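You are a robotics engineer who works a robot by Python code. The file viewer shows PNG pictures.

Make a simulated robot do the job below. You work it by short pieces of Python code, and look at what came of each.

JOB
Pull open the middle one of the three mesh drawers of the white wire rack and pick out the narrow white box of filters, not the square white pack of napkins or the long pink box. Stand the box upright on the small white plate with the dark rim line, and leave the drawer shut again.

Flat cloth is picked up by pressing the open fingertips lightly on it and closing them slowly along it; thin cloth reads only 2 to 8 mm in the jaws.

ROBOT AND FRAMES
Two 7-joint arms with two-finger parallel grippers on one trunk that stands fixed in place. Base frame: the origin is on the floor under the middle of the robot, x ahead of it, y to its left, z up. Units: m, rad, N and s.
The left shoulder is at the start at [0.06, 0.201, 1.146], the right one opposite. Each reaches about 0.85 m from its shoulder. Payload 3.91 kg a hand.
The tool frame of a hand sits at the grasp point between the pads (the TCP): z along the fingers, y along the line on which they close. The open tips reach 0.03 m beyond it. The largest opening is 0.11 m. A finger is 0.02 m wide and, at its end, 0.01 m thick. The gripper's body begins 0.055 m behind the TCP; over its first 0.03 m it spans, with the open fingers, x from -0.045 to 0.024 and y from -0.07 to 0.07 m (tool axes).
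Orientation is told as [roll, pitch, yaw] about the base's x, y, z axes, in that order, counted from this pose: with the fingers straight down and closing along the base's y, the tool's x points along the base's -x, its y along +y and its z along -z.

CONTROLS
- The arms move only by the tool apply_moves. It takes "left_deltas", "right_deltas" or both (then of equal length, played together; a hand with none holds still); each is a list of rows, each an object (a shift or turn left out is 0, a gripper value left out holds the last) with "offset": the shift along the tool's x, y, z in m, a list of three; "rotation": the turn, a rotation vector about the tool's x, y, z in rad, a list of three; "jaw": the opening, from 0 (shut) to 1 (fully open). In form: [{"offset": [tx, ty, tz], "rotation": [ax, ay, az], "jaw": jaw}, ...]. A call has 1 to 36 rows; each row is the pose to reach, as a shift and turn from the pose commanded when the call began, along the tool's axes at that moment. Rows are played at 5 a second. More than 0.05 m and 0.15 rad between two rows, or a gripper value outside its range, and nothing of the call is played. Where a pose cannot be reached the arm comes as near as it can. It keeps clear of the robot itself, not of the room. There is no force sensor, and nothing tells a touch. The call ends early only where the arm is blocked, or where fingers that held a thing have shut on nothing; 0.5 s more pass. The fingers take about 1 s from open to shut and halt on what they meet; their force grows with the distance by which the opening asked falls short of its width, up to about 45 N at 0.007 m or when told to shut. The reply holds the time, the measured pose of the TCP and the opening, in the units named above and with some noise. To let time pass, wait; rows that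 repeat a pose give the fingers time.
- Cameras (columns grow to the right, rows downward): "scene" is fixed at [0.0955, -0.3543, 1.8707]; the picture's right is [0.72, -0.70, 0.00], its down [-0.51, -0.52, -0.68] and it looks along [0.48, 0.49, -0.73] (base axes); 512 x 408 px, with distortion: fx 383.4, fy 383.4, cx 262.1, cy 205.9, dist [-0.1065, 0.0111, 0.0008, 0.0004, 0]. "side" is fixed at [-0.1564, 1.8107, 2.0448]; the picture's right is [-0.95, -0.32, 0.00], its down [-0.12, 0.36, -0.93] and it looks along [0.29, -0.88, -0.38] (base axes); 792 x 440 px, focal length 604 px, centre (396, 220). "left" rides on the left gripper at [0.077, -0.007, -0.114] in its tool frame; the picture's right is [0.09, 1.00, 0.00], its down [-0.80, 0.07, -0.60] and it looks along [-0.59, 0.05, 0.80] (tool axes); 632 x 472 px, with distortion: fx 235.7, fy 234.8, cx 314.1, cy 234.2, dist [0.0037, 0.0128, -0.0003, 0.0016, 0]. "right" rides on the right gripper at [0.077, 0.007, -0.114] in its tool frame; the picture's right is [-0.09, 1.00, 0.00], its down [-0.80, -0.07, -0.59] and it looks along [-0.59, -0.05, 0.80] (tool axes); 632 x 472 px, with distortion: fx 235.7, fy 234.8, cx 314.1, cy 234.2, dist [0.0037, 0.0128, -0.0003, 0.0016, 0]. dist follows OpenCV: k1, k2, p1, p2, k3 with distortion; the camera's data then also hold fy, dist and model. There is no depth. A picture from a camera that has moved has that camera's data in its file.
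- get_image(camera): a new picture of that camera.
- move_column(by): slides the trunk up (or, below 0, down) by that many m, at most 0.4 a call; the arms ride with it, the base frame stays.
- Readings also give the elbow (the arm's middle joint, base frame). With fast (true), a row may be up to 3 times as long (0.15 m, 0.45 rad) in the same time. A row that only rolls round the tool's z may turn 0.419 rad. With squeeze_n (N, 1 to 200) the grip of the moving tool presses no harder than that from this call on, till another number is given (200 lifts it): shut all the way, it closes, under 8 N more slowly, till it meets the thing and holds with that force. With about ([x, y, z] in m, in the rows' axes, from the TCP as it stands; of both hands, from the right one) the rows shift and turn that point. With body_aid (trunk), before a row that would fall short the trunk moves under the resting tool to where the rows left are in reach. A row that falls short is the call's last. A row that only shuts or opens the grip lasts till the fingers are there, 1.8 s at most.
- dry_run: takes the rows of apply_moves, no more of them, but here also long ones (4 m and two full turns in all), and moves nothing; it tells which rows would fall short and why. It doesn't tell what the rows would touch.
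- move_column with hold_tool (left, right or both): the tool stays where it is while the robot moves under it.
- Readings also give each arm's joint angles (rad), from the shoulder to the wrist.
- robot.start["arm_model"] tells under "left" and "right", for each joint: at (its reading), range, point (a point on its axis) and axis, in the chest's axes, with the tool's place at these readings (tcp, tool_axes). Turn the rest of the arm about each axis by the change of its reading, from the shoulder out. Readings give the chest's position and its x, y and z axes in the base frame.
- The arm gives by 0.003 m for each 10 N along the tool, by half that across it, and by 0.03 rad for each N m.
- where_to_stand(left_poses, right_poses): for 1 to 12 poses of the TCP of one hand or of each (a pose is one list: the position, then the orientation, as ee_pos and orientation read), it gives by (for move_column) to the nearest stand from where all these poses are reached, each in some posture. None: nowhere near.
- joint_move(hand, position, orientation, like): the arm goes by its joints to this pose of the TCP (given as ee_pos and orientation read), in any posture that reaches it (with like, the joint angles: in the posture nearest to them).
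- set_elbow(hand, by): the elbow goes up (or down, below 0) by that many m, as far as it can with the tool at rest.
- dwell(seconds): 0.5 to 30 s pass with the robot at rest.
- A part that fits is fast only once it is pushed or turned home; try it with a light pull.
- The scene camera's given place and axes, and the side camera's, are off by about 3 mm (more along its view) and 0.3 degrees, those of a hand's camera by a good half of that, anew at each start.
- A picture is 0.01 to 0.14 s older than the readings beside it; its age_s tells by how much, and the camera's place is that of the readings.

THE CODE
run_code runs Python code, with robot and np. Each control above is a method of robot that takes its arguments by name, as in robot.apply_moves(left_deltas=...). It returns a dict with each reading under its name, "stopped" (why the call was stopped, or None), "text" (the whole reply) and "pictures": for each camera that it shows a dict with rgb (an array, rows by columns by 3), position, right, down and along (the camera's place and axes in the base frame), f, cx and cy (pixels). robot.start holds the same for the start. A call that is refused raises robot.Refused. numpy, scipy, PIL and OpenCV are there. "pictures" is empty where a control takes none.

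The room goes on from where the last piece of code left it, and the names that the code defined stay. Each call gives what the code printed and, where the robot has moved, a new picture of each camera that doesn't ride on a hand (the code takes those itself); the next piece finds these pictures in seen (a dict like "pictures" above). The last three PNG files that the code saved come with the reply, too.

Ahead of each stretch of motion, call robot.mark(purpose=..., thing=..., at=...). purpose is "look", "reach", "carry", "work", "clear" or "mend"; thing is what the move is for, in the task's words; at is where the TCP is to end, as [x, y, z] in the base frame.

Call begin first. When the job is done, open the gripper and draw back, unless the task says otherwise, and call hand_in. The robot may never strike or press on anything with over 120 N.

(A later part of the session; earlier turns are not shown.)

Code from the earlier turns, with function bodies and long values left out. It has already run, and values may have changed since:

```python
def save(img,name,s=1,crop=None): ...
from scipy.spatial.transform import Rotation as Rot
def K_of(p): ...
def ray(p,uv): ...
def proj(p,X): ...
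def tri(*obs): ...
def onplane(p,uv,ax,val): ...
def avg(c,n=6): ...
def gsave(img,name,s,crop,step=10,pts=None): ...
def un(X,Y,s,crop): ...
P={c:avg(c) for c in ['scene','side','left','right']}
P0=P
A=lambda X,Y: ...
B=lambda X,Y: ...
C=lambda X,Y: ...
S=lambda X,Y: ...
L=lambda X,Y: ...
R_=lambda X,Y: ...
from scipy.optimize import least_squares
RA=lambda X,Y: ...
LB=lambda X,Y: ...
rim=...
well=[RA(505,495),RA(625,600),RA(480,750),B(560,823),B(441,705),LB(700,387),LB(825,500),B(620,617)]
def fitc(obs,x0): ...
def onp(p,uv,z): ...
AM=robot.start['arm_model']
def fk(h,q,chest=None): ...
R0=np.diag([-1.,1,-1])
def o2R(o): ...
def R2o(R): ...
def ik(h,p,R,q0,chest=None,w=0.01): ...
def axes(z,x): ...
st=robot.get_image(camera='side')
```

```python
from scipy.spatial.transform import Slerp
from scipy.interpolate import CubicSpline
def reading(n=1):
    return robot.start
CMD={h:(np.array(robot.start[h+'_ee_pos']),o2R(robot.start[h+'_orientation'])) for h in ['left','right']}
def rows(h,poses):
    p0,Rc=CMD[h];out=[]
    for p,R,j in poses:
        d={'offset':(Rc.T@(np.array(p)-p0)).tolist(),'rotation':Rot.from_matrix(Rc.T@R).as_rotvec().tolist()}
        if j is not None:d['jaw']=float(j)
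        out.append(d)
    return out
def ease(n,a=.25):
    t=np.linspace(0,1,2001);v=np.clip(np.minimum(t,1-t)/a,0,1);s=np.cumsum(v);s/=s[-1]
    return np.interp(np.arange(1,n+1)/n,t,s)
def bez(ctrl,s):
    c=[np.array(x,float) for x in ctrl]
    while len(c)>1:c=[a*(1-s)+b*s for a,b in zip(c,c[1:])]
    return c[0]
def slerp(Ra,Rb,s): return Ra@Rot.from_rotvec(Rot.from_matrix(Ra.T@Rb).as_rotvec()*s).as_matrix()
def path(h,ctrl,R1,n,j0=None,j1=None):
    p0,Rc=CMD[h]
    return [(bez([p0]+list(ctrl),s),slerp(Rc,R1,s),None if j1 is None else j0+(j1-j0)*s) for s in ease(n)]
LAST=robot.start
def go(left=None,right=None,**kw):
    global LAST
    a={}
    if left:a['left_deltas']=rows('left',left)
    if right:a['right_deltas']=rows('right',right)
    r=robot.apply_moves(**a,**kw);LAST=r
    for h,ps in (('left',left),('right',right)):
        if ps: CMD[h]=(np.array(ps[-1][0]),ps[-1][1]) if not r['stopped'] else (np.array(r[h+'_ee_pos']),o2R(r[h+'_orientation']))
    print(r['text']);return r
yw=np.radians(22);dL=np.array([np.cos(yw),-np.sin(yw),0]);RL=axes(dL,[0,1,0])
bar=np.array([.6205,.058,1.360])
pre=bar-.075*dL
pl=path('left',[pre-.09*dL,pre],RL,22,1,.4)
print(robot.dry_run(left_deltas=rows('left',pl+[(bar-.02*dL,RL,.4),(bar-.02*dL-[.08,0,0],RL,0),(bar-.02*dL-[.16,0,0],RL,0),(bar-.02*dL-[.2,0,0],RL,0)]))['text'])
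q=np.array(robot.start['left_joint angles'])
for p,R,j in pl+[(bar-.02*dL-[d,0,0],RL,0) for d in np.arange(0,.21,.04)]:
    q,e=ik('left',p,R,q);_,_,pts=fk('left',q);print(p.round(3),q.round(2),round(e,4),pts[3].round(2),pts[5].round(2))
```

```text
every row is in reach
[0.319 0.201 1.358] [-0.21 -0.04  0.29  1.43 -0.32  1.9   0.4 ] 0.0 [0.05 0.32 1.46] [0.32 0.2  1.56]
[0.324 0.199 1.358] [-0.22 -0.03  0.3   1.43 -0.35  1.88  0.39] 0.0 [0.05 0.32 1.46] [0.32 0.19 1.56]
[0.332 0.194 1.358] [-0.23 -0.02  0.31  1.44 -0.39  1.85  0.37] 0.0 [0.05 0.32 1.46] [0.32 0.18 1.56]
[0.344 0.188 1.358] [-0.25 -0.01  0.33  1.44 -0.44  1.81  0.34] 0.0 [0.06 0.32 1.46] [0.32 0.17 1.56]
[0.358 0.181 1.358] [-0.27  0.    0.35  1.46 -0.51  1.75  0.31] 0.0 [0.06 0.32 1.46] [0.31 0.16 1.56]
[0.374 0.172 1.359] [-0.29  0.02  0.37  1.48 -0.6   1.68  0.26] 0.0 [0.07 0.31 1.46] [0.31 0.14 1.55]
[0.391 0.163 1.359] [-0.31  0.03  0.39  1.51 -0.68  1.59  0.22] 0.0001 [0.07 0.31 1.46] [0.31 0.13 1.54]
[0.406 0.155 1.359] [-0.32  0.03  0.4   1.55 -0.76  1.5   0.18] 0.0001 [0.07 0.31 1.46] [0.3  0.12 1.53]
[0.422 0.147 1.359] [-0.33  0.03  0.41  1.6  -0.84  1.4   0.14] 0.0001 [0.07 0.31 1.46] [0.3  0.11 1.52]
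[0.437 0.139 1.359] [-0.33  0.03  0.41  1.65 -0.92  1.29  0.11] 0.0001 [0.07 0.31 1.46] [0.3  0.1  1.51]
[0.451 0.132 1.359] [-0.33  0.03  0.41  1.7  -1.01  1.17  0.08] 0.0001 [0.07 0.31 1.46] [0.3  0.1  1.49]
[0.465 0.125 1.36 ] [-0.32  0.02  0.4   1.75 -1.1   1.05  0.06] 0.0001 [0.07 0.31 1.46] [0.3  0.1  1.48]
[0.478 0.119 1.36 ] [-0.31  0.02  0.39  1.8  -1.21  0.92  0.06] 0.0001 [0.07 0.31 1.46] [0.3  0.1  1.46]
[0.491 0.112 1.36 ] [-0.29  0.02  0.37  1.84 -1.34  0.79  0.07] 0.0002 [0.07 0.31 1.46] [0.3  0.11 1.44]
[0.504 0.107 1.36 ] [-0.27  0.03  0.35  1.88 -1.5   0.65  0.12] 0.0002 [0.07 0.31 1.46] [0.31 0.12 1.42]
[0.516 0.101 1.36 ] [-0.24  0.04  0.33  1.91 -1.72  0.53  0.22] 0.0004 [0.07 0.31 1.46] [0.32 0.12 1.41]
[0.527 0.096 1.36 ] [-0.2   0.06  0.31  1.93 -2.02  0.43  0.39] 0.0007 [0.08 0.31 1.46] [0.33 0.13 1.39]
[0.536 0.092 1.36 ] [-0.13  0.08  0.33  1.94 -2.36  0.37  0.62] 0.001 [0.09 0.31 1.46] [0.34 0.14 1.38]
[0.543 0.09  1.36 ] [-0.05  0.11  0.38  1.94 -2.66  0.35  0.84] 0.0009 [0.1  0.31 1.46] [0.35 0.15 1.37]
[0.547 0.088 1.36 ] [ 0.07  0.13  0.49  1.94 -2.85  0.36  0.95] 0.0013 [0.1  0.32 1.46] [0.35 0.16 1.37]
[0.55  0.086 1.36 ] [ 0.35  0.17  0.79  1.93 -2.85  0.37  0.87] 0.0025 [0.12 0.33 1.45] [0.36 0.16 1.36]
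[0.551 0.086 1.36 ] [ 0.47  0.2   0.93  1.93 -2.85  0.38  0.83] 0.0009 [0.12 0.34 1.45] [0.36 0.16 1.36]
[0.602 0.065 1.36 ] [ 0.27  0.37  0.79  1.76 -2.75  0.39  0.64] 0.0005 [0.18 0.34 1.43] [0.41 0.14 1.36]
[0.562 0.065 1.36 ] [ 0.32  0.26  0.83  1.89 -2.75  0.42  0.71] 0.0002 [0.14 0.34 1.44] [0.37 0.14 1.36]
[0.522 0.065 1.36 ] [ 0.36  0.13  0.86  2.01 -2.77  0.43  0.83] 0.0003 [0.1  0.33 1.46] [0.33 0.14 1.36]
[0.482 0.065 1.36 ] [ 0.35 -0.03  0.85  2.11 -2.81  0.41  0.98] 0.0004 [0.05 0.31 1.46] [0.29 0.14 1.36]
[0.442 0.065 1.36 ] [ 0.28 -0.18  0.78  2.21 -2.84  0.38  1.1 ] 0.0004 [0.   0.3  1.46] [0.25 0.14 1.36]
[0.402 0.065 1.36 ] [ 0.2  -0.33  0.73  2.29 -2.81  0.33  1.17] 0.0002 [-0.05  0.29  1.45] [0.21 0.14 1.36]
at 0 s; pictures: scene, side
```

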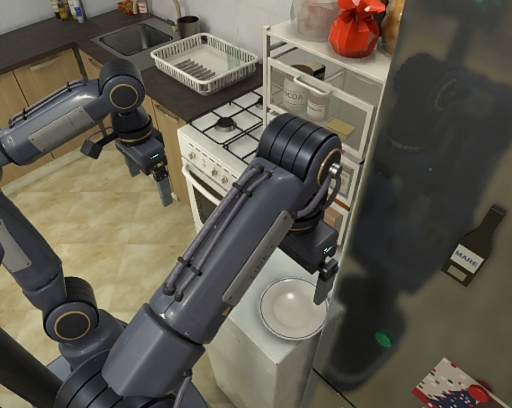

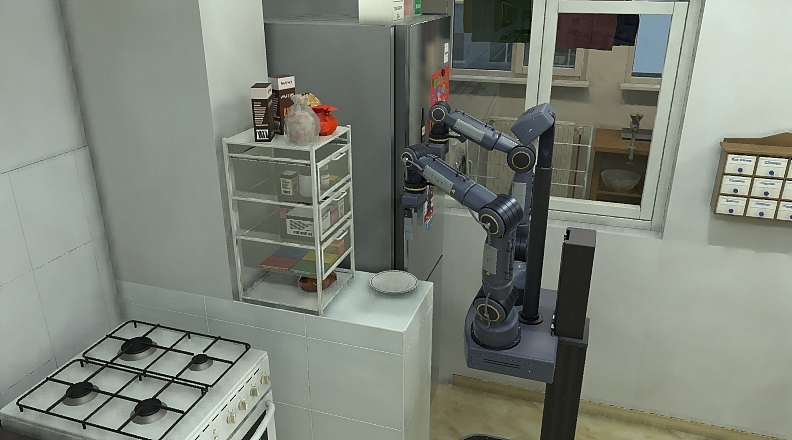

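```python
yw=np.radians(30);dL=np.array([np.cos(yw),-np.sin(yw),0]);RL=axes(dL,[0,1,0])
pre=bar-.075*dL
q0=np.array(robot.start['left_joint angles'])
qg=np.array([-.2,.1,.3,1.9,-.4,-.4,-1.2])
for _ in range(3): qg,e=ik('left',pre,RL,qg)
print(qg.round(2),e)
q=q0.copy()
pl=[]
for s in ease(22):
    p,R,pts=fk('left',q0+(qg-q0)*s);pl.append((p,R,1-.6*s))
for p,R,j in pl+[(bar-.02*dL-[d,0,0],RL,0) for d in np.arange(0,.21,.04)]:
    q,e=ik('left',p,R,q);_,_,pts=fk('left',q);print(p.round(3),R[:,2].round(2),q.round(2),round(e,4),pts[3].round(2),pts[5].round(2))
```

```text
[-0.04  0.13  0.21  1.88 -0.75 -0.35 -1.23] 2.2889467647529463e-06
[0.32  0.199 1.359] [ 0.01 -0.   -1.  ] [-0.21 -0.04  0.29  1.43 -0.31  1.89  0.4 ] 0.0 [0.05 0.32 1.46] [0.32 0.2  1.56]
[0.328 0.198 1.355] [ 0.04 -0.01 -1.  ] [-0.21 -0.04  0.28  1.44 -0.32  1.86  0.38] 0.0 [0.05 0.32 1.46] [0.32 0.2  1.56]
[0.34  0.196 1.351] [ 0.08 -0.01 -1.  ] [-0.2  -0.03  0.28  1.45 -0.33  1.79  0.33] 0.0 [0.05 0.32 1.46] [0.32 0.2  1.56]
[0.357 0.193 1.345] [ 0.14 -0.02 -0.99] [-0.2  -0.02  0.27  1.47 -0.35  1.71  0.27] 0.0001 [0.05 0.32 1.46] [0.33 0.2  1.55]
[0.379 0.19  1.338] [ 0.22 -0.03 -0.97] [-0.2  -0.02  0.27  1.49 -0.37  1.59  0.19] 0.0001 [0.06 0.32 1.46] [0.33 0.2  1.54]
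[0.404 0.186 1.332] [ 0.31 -0.05 -0.95] [-0.19 -0.01  0.26  1.52 -0.4   1.46  0.09] 0.0001 [0.06 0.32 1.46] [0.34 0.2  1.53]
[0.429 0.182 1.327] [ 0.41 -0.06 -0.91] [-0.18  0.01  0.25  1.55 -0.43  1.32 -0.01] 0.0001 [0.06 0.32 1.46] [0.35 0.19 1.51]
[0.452 0.178 1.324] [ 0.49 -0.08 -0.87] [-0.17  0.02  0.25  1.57 -0.45  1.19 -0.11] 0.0001 [0.07 0.32 1.46] [0.35 0.19 1.5 ]
[0.473 0.173 1.322] [ 0.57 -0.1  -0.81] [-0.16  0.03  0.24  1.6  -0.48  1.05 -0.21] 0.0001 [0.07 0.31 1.46] [0.36 0.19 1.49]
[0.493 0.168 1.322] [ 0.65 -0.12 -0.75] [-0.15  0.04  0.24  1.63 -0.51  0.91 -0.31] 0.0001 [0.07 0.31 1.46] [0.36 0.19 1.48]
[0.51  0.163 1.323] [ 0.71 -0.15 -0.69] [-0.14  0.05  0.23  1.66 -0.53  0.78 -0.41] 0.0001 [0.08 0.31 1.46] [0.36 0.19 1.46]
[0.526 0.156 1.325] [ 0.77 -0.18 -0.61] [-0.13  0.06  0.23  1.68 -0.56  0.64 -0.51] 0.0001 [0.08 0.31 1.46] [0.37 0.19 1.45]
[0.538 0.149 1.328] [ 0.82 -0.22 -0.54] [-0.11  0.07  0.23  1.71 -0.59  0.5  -0.61] 0.0001 [0.08 0.31 1.46] [0.37 0.19 1.44]
[0.548 0.142 1.332] [ 0.85 -0.26 -0.45] [-0.1   0.08  0.23  1.74 -0.61  0.37 -0.7 ] 0.0002 [0.09 0.31 1.46] [0.37 0.19 1.43]
[0.556 0.134 1.337] [ 0.88 -0.3  -0.37] [-0.08  0.09  0.24  1.77 -0.65  0.23 -0.8 ] 0.0002 [0.09 0.31 1.46] [0.38 0.19 1.41]
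[0.56  0.125 1.342] [ 0.9  -0.34 -0.28] [-0.06  0.1   0.25  1.8  -0.7   0.1  -0.87] 0.0002 [0.09 0.31 1.46] [0.38 0.19 1.4 ]
[0.562 0.116 1.347] [ 0.9  -0.39 -0.2 ] [-0.07  0.11  0.22  1.82 -0.75 -0.04 -0.94] 0.0003 [0.1  0.31 1.46] [0.38 0.2  1.39]
[0.561 0.108 1.352] [ 0.89 -0.43 -0.13] [-0.08  0.12  0.19  1.84 -0.75 -0.15 -1.05] 0.0004 [0.1  0.31 1.46] [0.38 0.2  1.38]
[0.56  0.103 1.355] [ 0.88 -0.46 -0.07] [-0.09  0.12  0.17  1.86 -0.75 -0.24 -1.12] 0.0002 [0.1  0.31 1.46] [0.38 0.2  1.37]
[0.558 0.099 1.358] [ 0.88 -0.48 -0.03] [-0.09  0.13  0.16  1.87 -0.76 -0.3  -1.17] 0.0001 [0.1  0.31 1.46] [0.38 0.2  1.36]
[0.556 0.096 1.359] [ 0.87 -0.5  -0.01] [-0.09  0.13  0.16  1.88 -0.76 -0.34 -1.2 ] 0.0001 [0.11 0.31 1.46] [0.38 0.2  1.36]
[0.556 0.095 1.36 ] [ 0.87 -0.5   0.  ] [-0.09  0.13  0.16  1.88 -0.76 -0.35 -1.21] 0.0 [0.11 0.31 1.46] [0.38 0.2  1.36]
[0.603 0.068 1.36 ] [ 0.87 -0.5   0.  ] [-0.17  0.29  0.12  1.72 -0.68 -0.32 -1.3 ] 0.0003 [0.16 0.3  1.46] [0.43 0.17 1.36]
[0.563 0.068 1.36 ] [ 0.87 -0.5   0.  ] [-0.22  0.18  0.1   1.86 -0.57 -0.34 -1.38] 0.0004 [0.12 0.3  1.46] [0.39 0.17 1.36]
[0.523 0.068 1.36 ] [ 0.87 -0.5   0.  ] [-0.25  0.08  0.09  1.98 -0.46 -0.34 -1.48] 0.0004 [0.09 0.31 1.46] [0.35 0.17 1.36]
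[0.483 0.068 1.36 ] [ 0.87 -0.5   0.  ] [-0.26 -0.03  0.12  2.09 -0.34 -0.33 -1.57] 0.0005 [0.05 0.32 1.46] [0.31 0.17 1.36]
[0.443 0.068 1.36 ] [ 0.87 -0.5   0.  ] [-0.24 -0.15  0.2   2.19 -0.22 -0.31 -1.65] 0.0005 [0.01 0.33 1.46] [0.27 0.17 1.36]
[0.403 0.068 1.36 ] [ 0.87 -0.5   0.  ] [-0.2  -0.28  0.28  2.28 -0.13 -0.28 -1.68] 0.0003 [-0.03  0.33  1.44] [0.23 0.17 1.36]
at 0 s; pictures: none, as the robot has not moved
```

```python
pl=[(p,Rot.from_matrix(R).as_matrix(),j) for p,R,j in pl];pl[-1]=(pre,RL,.4)
d=robot.dry_run(left_deltas=rows('left',pl))['text'];print(d)
if 'every row is in reach' in d:
    robot.mark(purpose='reach',thing='handle of the middle drawer',at=(bar-.02*dL).tolist())
    r=go(left=pl)
    P={c:avg(c) for c in ['scene','side','left','right']};P1=P
    gsave(P['left']['rgb'],'a.png',2,(0,0,632,472),20,proj(P['left'],[[.6205,.02,1.36],[.6205,.092,1.36],bar]))
    gsave(P['left']['rgb'],'b.png',5,(190,60,440,280),10,proj(P['left'],[[.6205,.02,1.36],[.6205,.092,1.36],bar]))
```

```text
every row is in reach
Traceback (most recent call last):
  File "code8", line 6, in <module>
    r=go(left=pl)
  File "code6", line 31, in go
    r=robot.apply_moves(**a,**kw);LAST=r
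Refused: row 10 steps farther than a row can; nothing moved
at 0 s; pictures: scene, side
```

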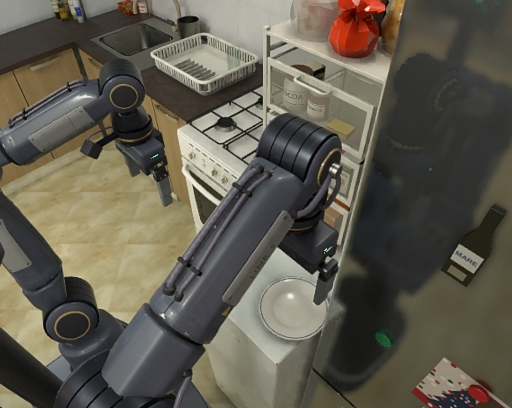

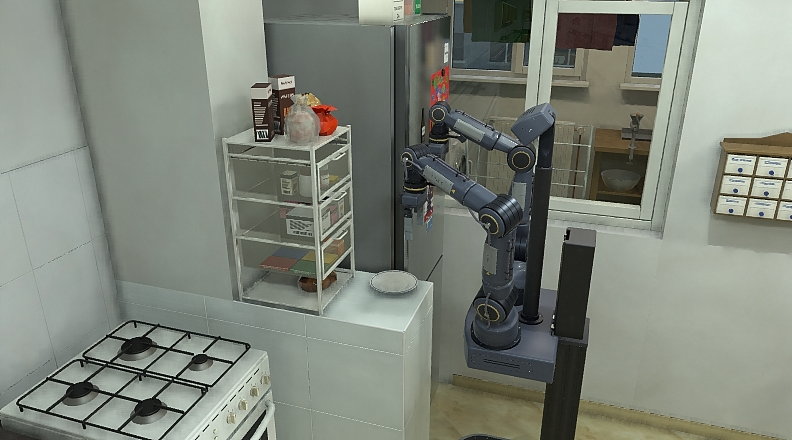

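```python
def steps(h,ps):
    a=[CMD[h]]+[(p,R) for p,R,_ in ps]
    return max(np.linalg.norm(x[0]-y[0]) for x,y in zip(a,a[1:])),max(Rot.from_matrix(x[1].T@y[1]).magnitude() for x,y in zip(a,a[1:]))
pl=[]
for s in ease(25,.2):
    p,R,pts=fk('left',q0+(qg-q0)*s);pl.append((p,Rot.from_matrix(R).as_matrix(),1-.6*s))
pl[-1]=(pre,RL,.4);print(steps('left',pl))
robot.mark(purpose='reach',thing='handle of the middle drawer',at=(bar-.02*dL).tolist())
r=go(left=pl)
P={c:avg(c) for c in ['scene','side','left','right']};P1=P
gsave(P['left']['rgb'],'a.png',2,(0,0,632,472),20,proj(P['left'],[[.6205,.02,1.36],[.6205,.092,1.36],bar]))
gsave(P['left']['rgb'],'b.png',5,(190,60,440,280),10,proj(P['left'],[[.6205,.02,1.36],[.6205,.092,1.36],bar]))
```

```text
(np.float64(0.022494927509028186), 0.1295131361357953)
t: 6.2
left_ee_pos: [0.5529, 0.0935, 1.3641]
left_orientation: [1.57, 0.002, -2.095]
left_grip_width: 0.045
left_joint angles: [-0.195, 0.126, 0.059, 1.883, -0.759, -0.351, -1.203]
left_elbow: [0.1025, 0.3102, 1.4632]
right_ee_pos: [0.3417, -0.157, 1.4152]
right_orientation: [0.002, -0.01, 0.0]
right_grip_width: 0.1102
right_joint angles: [-1.573, 0.387, -1.48, 1.117, 0.044, 2.011, 0.112]
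right_elbow: [0.0605, -0.1927, 1.4856]
left joints allow a turn about the tool's z of: [1.92, -6.283]
trunk travel left (down, up): [-0.59, 0.0]
chest position: [0.0025, -0.0009, 1.1449]
chest axes: [[1.0, 0.0, -0.0011], [0.0, 1.0, -0.0002], [0.0011, 0.0002, 1.0]]
at 6 s; pictures: scene, side, a.png, b.png
```

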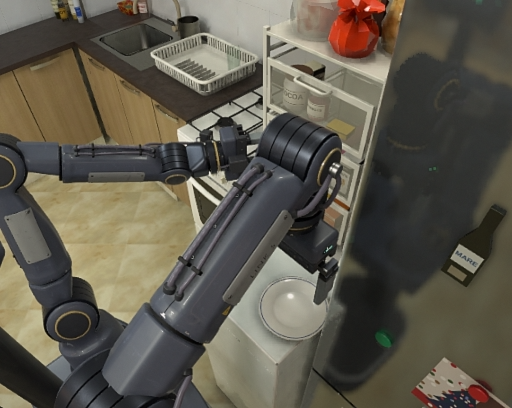

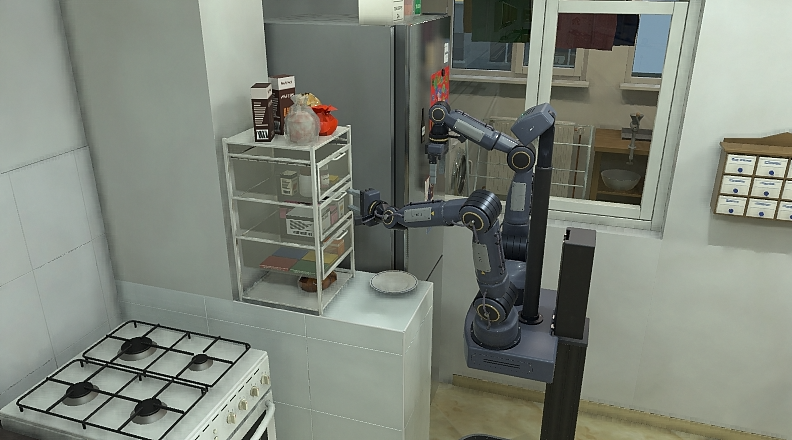

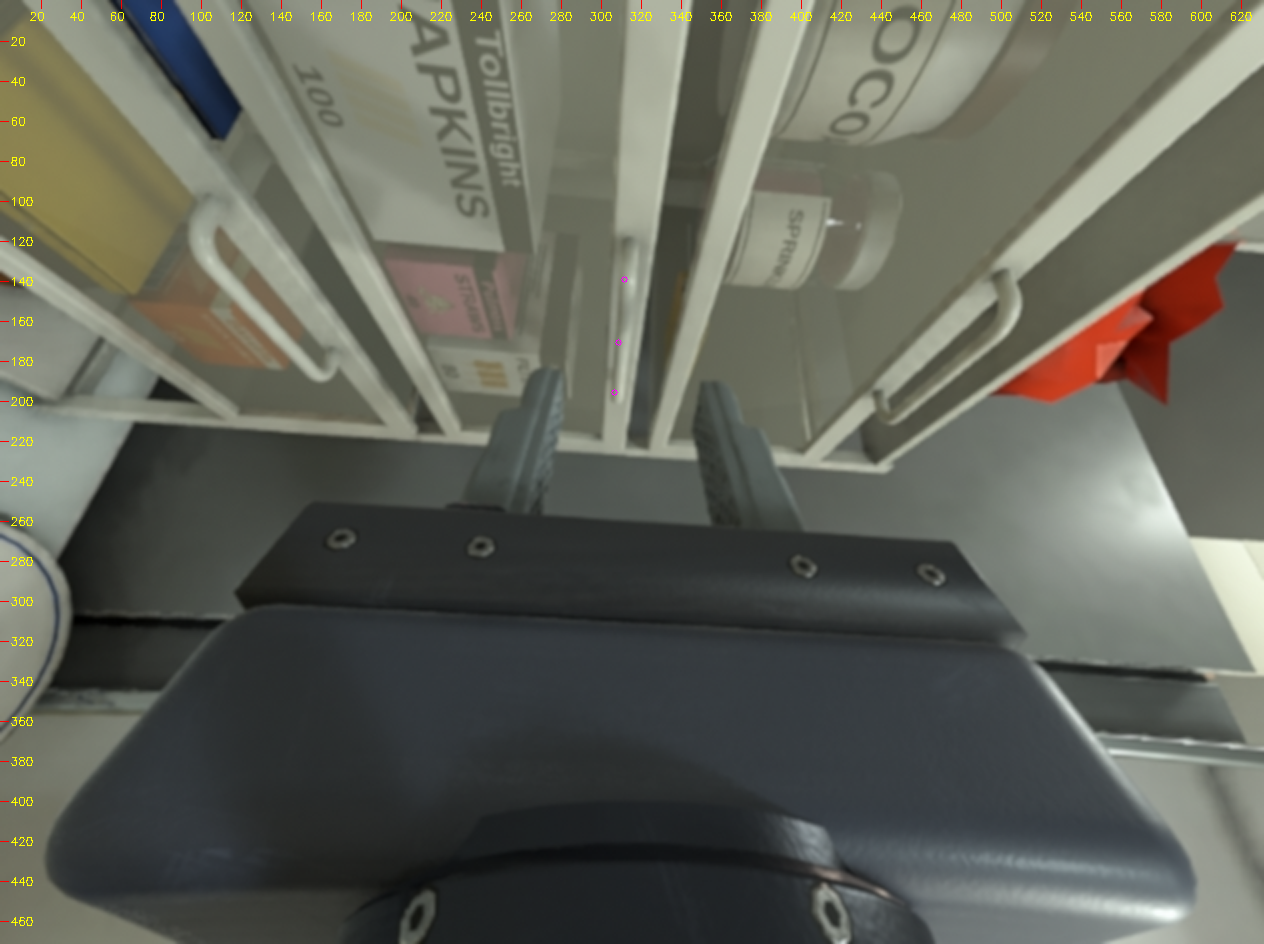

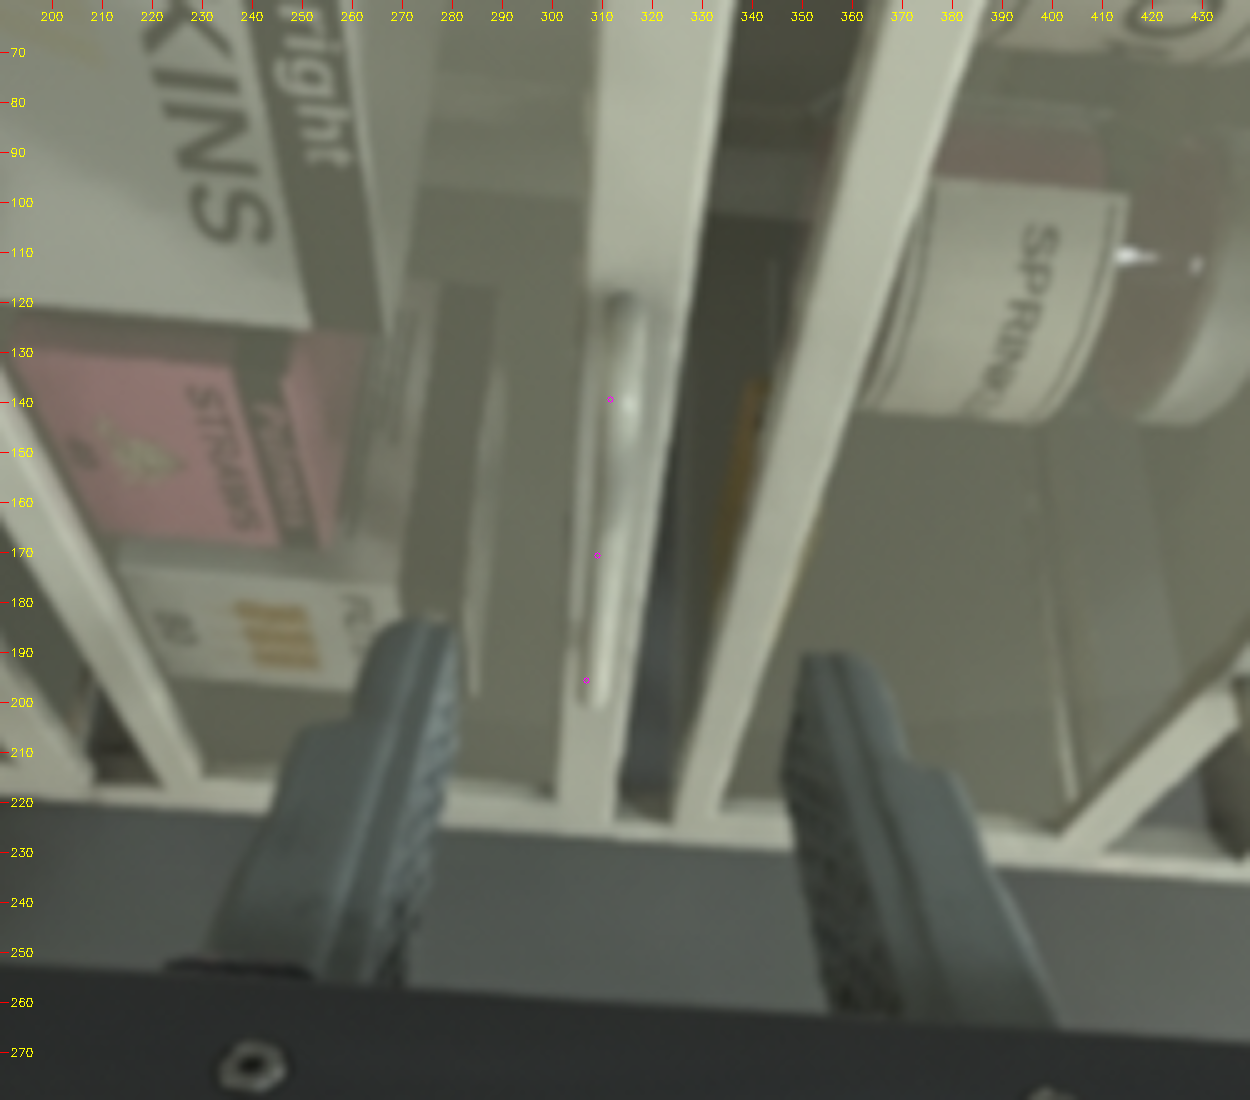

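```python
L1=lambda X,Y:(P1['left'],un(X,Y,2,(0,0)))
L1b=lambda X,Y:(P1['left'],un(X,Y,5,(190,60)))
A=lambda X,Y:(P0['scene'],un(X,Y,6,(240,0)))
C=lambda X,Y:(P0['side'],un(X,Y,10,(270,140)))
print(P1['left']['position'])
print('top handle L',tri(A(330,478),C(668,193),L1(1012,314)))
print('top handle R',tri(A(508,567),C(752,132),L1(890,418)))
print('top root L',tri(A(358,462),L1(1001,274)))
print('top root R',tri(A(545,548),L1(879,394)))
print('mid TR',tri(A(716,990),L1b(612,820)))
print('top BR',tri(A(722,957),L1b(675,820)))
def yline(*groups):
    # line parallel to y : solve x,z
    Ar=[];b=[]
    for p,uv in groups:
        o,v=ray(p,uv);n=np.array([v[2],-v[0]]);n/=np.linalg.norm(n);Ar.append(n);b.append(n@o[[0,2]])
    x,*_=np.linalg.lstsq(np.array(Ar),np.array(b),rcond=None);return x.round(4),(np.array(Ar)@x-b).round(4)
print('top bar',yline(A(380,505),A(470,552),L1(985,340),L1(920,394)))
for x in [.617,.62,.623]:
    print(x,'mid',onplane(*L1b(618,450),0,x),onplane(*L1b(598,660),0,x),'top',onplane(*L1(985,340),0,x),'bot',onplane(*L1(230,283),0,x),onplane(*L1(295,352),0,x))
print('box',tri(L1b(275,635),A(617,1098),C(715,678)))
for XY in [(118,563),(160,675),(400,587),(475,580),(440,283),(497,283),(470,690)]:
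    print(XY,onplane(*L1b(*XY),0,.662),onplane(*L1b(*XY),1,-.005))
```

```text
[0.4932 0.2169 1.3583]
top handle L (array([0.619 , 0.0928, 1.4977]), [0.001, 0.001, 0.0014])
top handle R (array([0.6197, 0.0184, 1.4977]), [0.0015, 0.0019, 0.0022])
top root L (array([0.6353, 0.0944, 1.4973]), [0.0009, 0.0009])
top root R (array([0.6346, 0.015 , 1.4984]), [0.0001, 0.0001])
mid TR (array([ 0.6374, -0.0757,  1.3705]), [0.0001, 0.0001])
top BR (array([ 0.6373, -0.075 ,  1.3866]), [0.0016, 0.0016])
top bar (array([0.6165, 1.4981]), array([ 0.0004, -0.0004,  0.0001, -0.0001]))
0.617 mid [0.617  0.0861 1.3617] [0.617  0.0324 1.3618] top [0.617  0.0805 1.4989] bot [0.617  0.0764 1.2189] [0.617  0.0369 1.2191]
0.62 mid [0.62   0.0829 1.3618] [0.62   0.0279 1.3619] top [0.62   0.0772 1.5023] bot [0.62   0.073  1.2155] [0.62   0.0326 1.2157]
0.623 mid [0.623  0.0797 1.3619] [0.623  0.0234 1.3619] top [0.623  0.0739 1.5057] bot [0.623  0.0696 1.2122] [0.623  0.0282 1.2123]
box (array([ 0.6626, -0.034 ,  1.2794]), [0.0029, 0.0031, 0.0029])
(118, 563) [ 0.662  -0.0107  1.2512] [ 0.6578 -0.005   1.2539]
(160, 675) [ 0.662  -0.0579  1.2473] [ 0.6295 -0.005   1.2687]
(400, 587) [ 0.662  -0.0111  1.3156] [ 0.6575 -0.005   1.3167]
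(475, 580) [ 0.662  -0.0061  1.3332] [ 0.6611 -0.005   1.3333]
(440, 283) [0.662  0.0732 1.3306] [ 0.7538 -0.005   1.3155]
(497, 283) [0.662  0.0742 1.3402] [ 0.7558 -0.005   1.3301]
(470, 690) [ 0.662  -0.0535  1.3299] [ 0.6317 -0.005   1.335 ]
at 6 s; pictures: none, as the robot has not moved
```

```python
CMD['left']=(np.array(r['left_ee_pos']),RL)
gL=np.array([.601,.068,1.3615])
robot.mark(purpose='reach',thing='handle of the middle drawer',at=gL.tolist())
pl=path('left',[gL],RL,6,.4,.3)+[(gL,RL,0)]
r=go(left=pl)
P={c:avg(c,3) for c in ['side','left']}
gsave(P['left']['rgb'],'a.png',2,(0,0,632,472),20)
gsave(P['side']['rgb'],'c.png',8,(270,140,410,260))
```

```text
t: 8.4
left_ee_pos: [0.6021, 0.0701, 1.3597]
left_orientation: [1.57, -0.003, -2.097]
left_grip_width: 0.0056
left_joint angles: [-0.283, 0.283, -0.014, 1.726, -0.728, -0.346, -1.213]
left_elbow: [0.1516, 0.2866, 1.4617]
right_ee_pos: [0.3418, -0.1572, 1.4152]
right_orientation: [0.004, -0.008, 0.0]
right_grip_width: 0.1102
right_joint angles: [-1.573, 0.387, -1.48, 1.115, 0.044, 2.012, 0.112]
right_elbow: [0.0605, -0.1927, 1.4856]
left joints allow a turn about the tool's z of: [3.665, -6.283]
trunk travel left (down, up): [-0.59, 0.0]
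chest position: [0.0027, -0.001, 1.1448]
chest axes: [[1.0, 0.0, -0.0013], [0.0, 1.0, -0.0002], [0.0013, 0.0002, 1.0]]
at 8 s; pictures: scene, side, a.png, c.png
```

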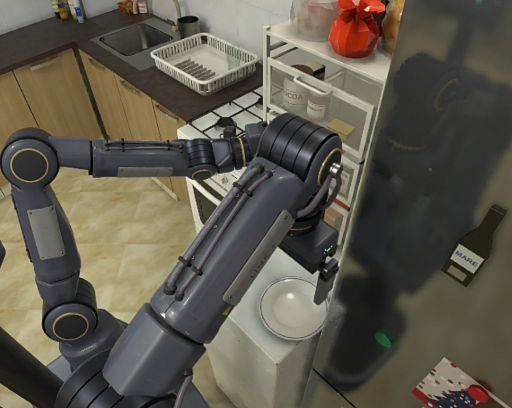

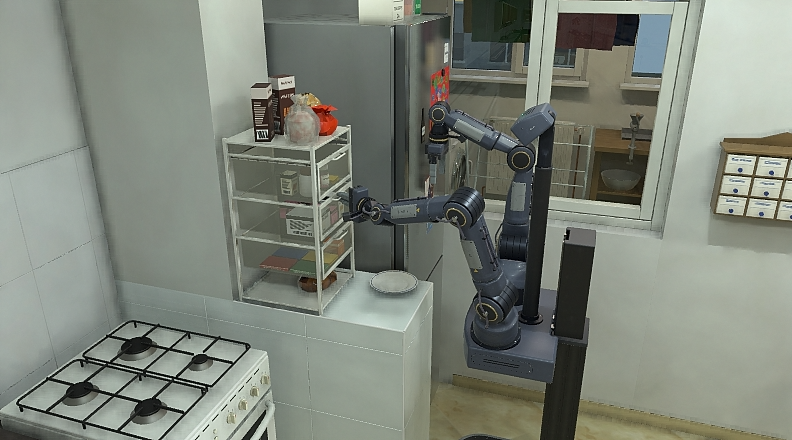

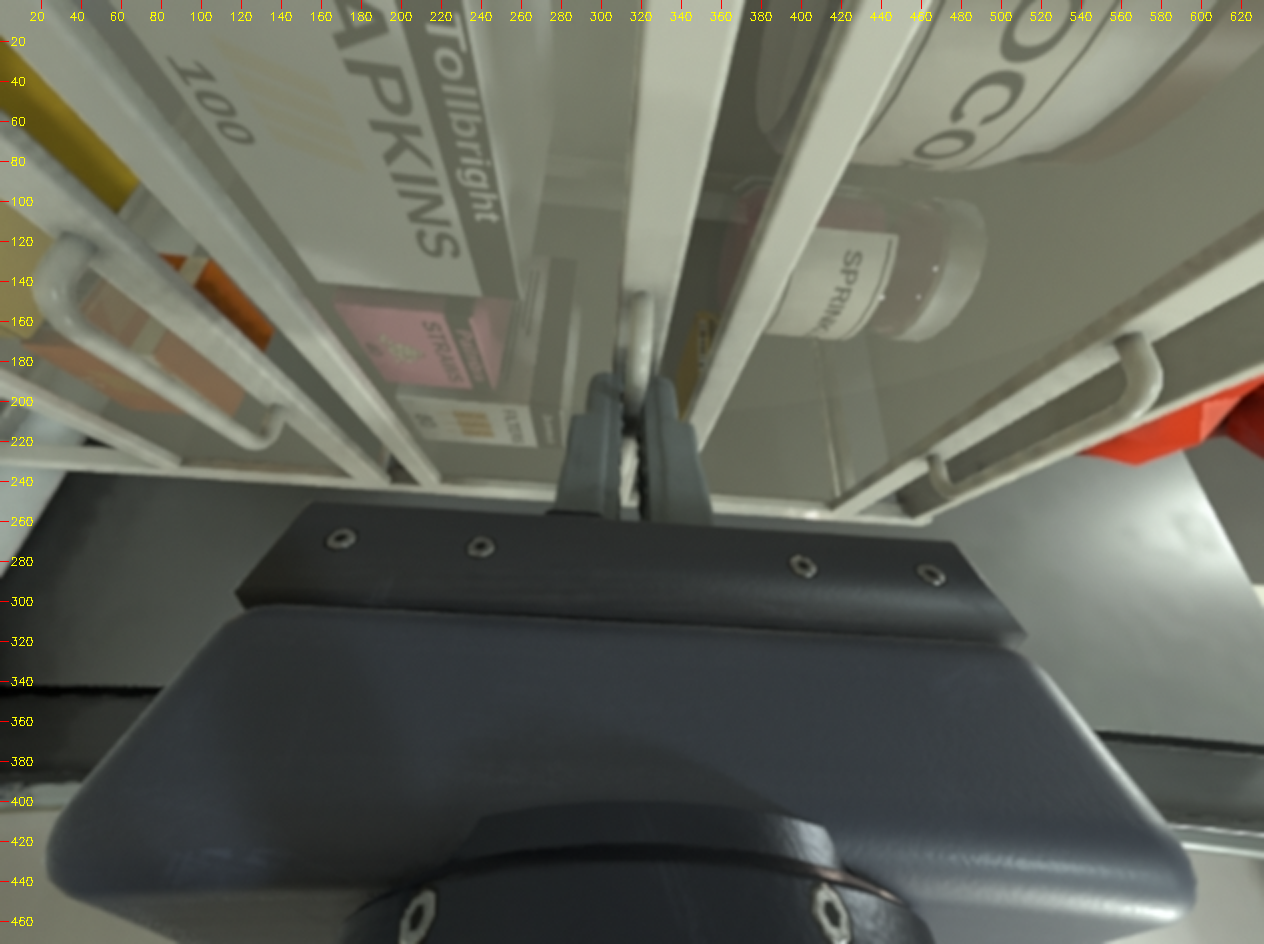

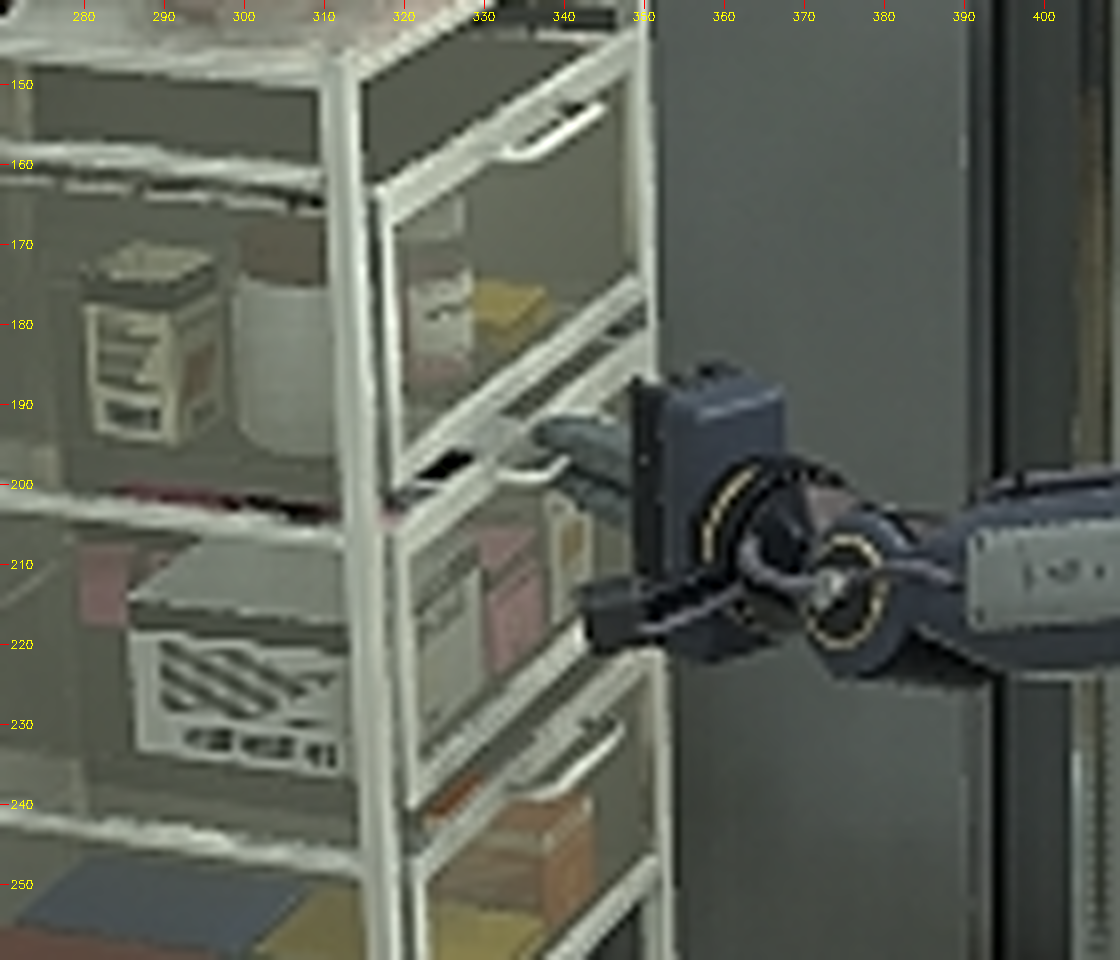

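```python
P2=P;shutL=np.array(r['left_ee_pos'])
oL=gL-[.155,0,0]
robot.mark(purpose='work',thing='middle drawer',at=oL.tolist())
r=go(left=path('left',[oL],RL,13))
P={c:avg(c) for c in ['scene','side','left','right']};P3=P
gsave(P['left']['rgb'],'a.png',2,(0,0,632,472),20)
gsave(P['right']['rgb'],'b.png',2,(0,0,632,472),20)
gsave(P['side']['rgb'],'c.png',7,(270,140,450,280))
```

```text
t: 11.3
left_ee_pos: [0.4492, 0.0703, 1.36]
left_orientation: [1.573, -0.001, -2.09]
left_grip_width: 0.0056
left_joint angles: [-0.421, -0.131, 0.031, 2.182, -0.138, -0.312, -1.749]
left_elbow: [0.0214, 0.3351, 1.4558]
right_ee_pos: [0.3416, -0.157, 1.4152]
right_orientation: [0.002, -0.008, 0.0]
right_grip_width: 0.1102
right_joint angles: [-1.569, 0.387, -1.478, 1.115, 0.044, 2.012, 0.11]
right_elbow: [0.0611, -0.1892, 1.4853]
left joints allow a turn about the tool's z of: [2.443, -6.283]
trunk travel left (down, up): [-0.59, 0.0]
chest position: [0.0022, -0.0009, 1.1447]
chest axes: [[1.0, 0.0001, -0.0009], [-0.0001, 1.0, -0.0003], [0.0009, 0.0003, 1.0]]
at 11 s; pictures: scene, side, a.png, b.png, c.png
```

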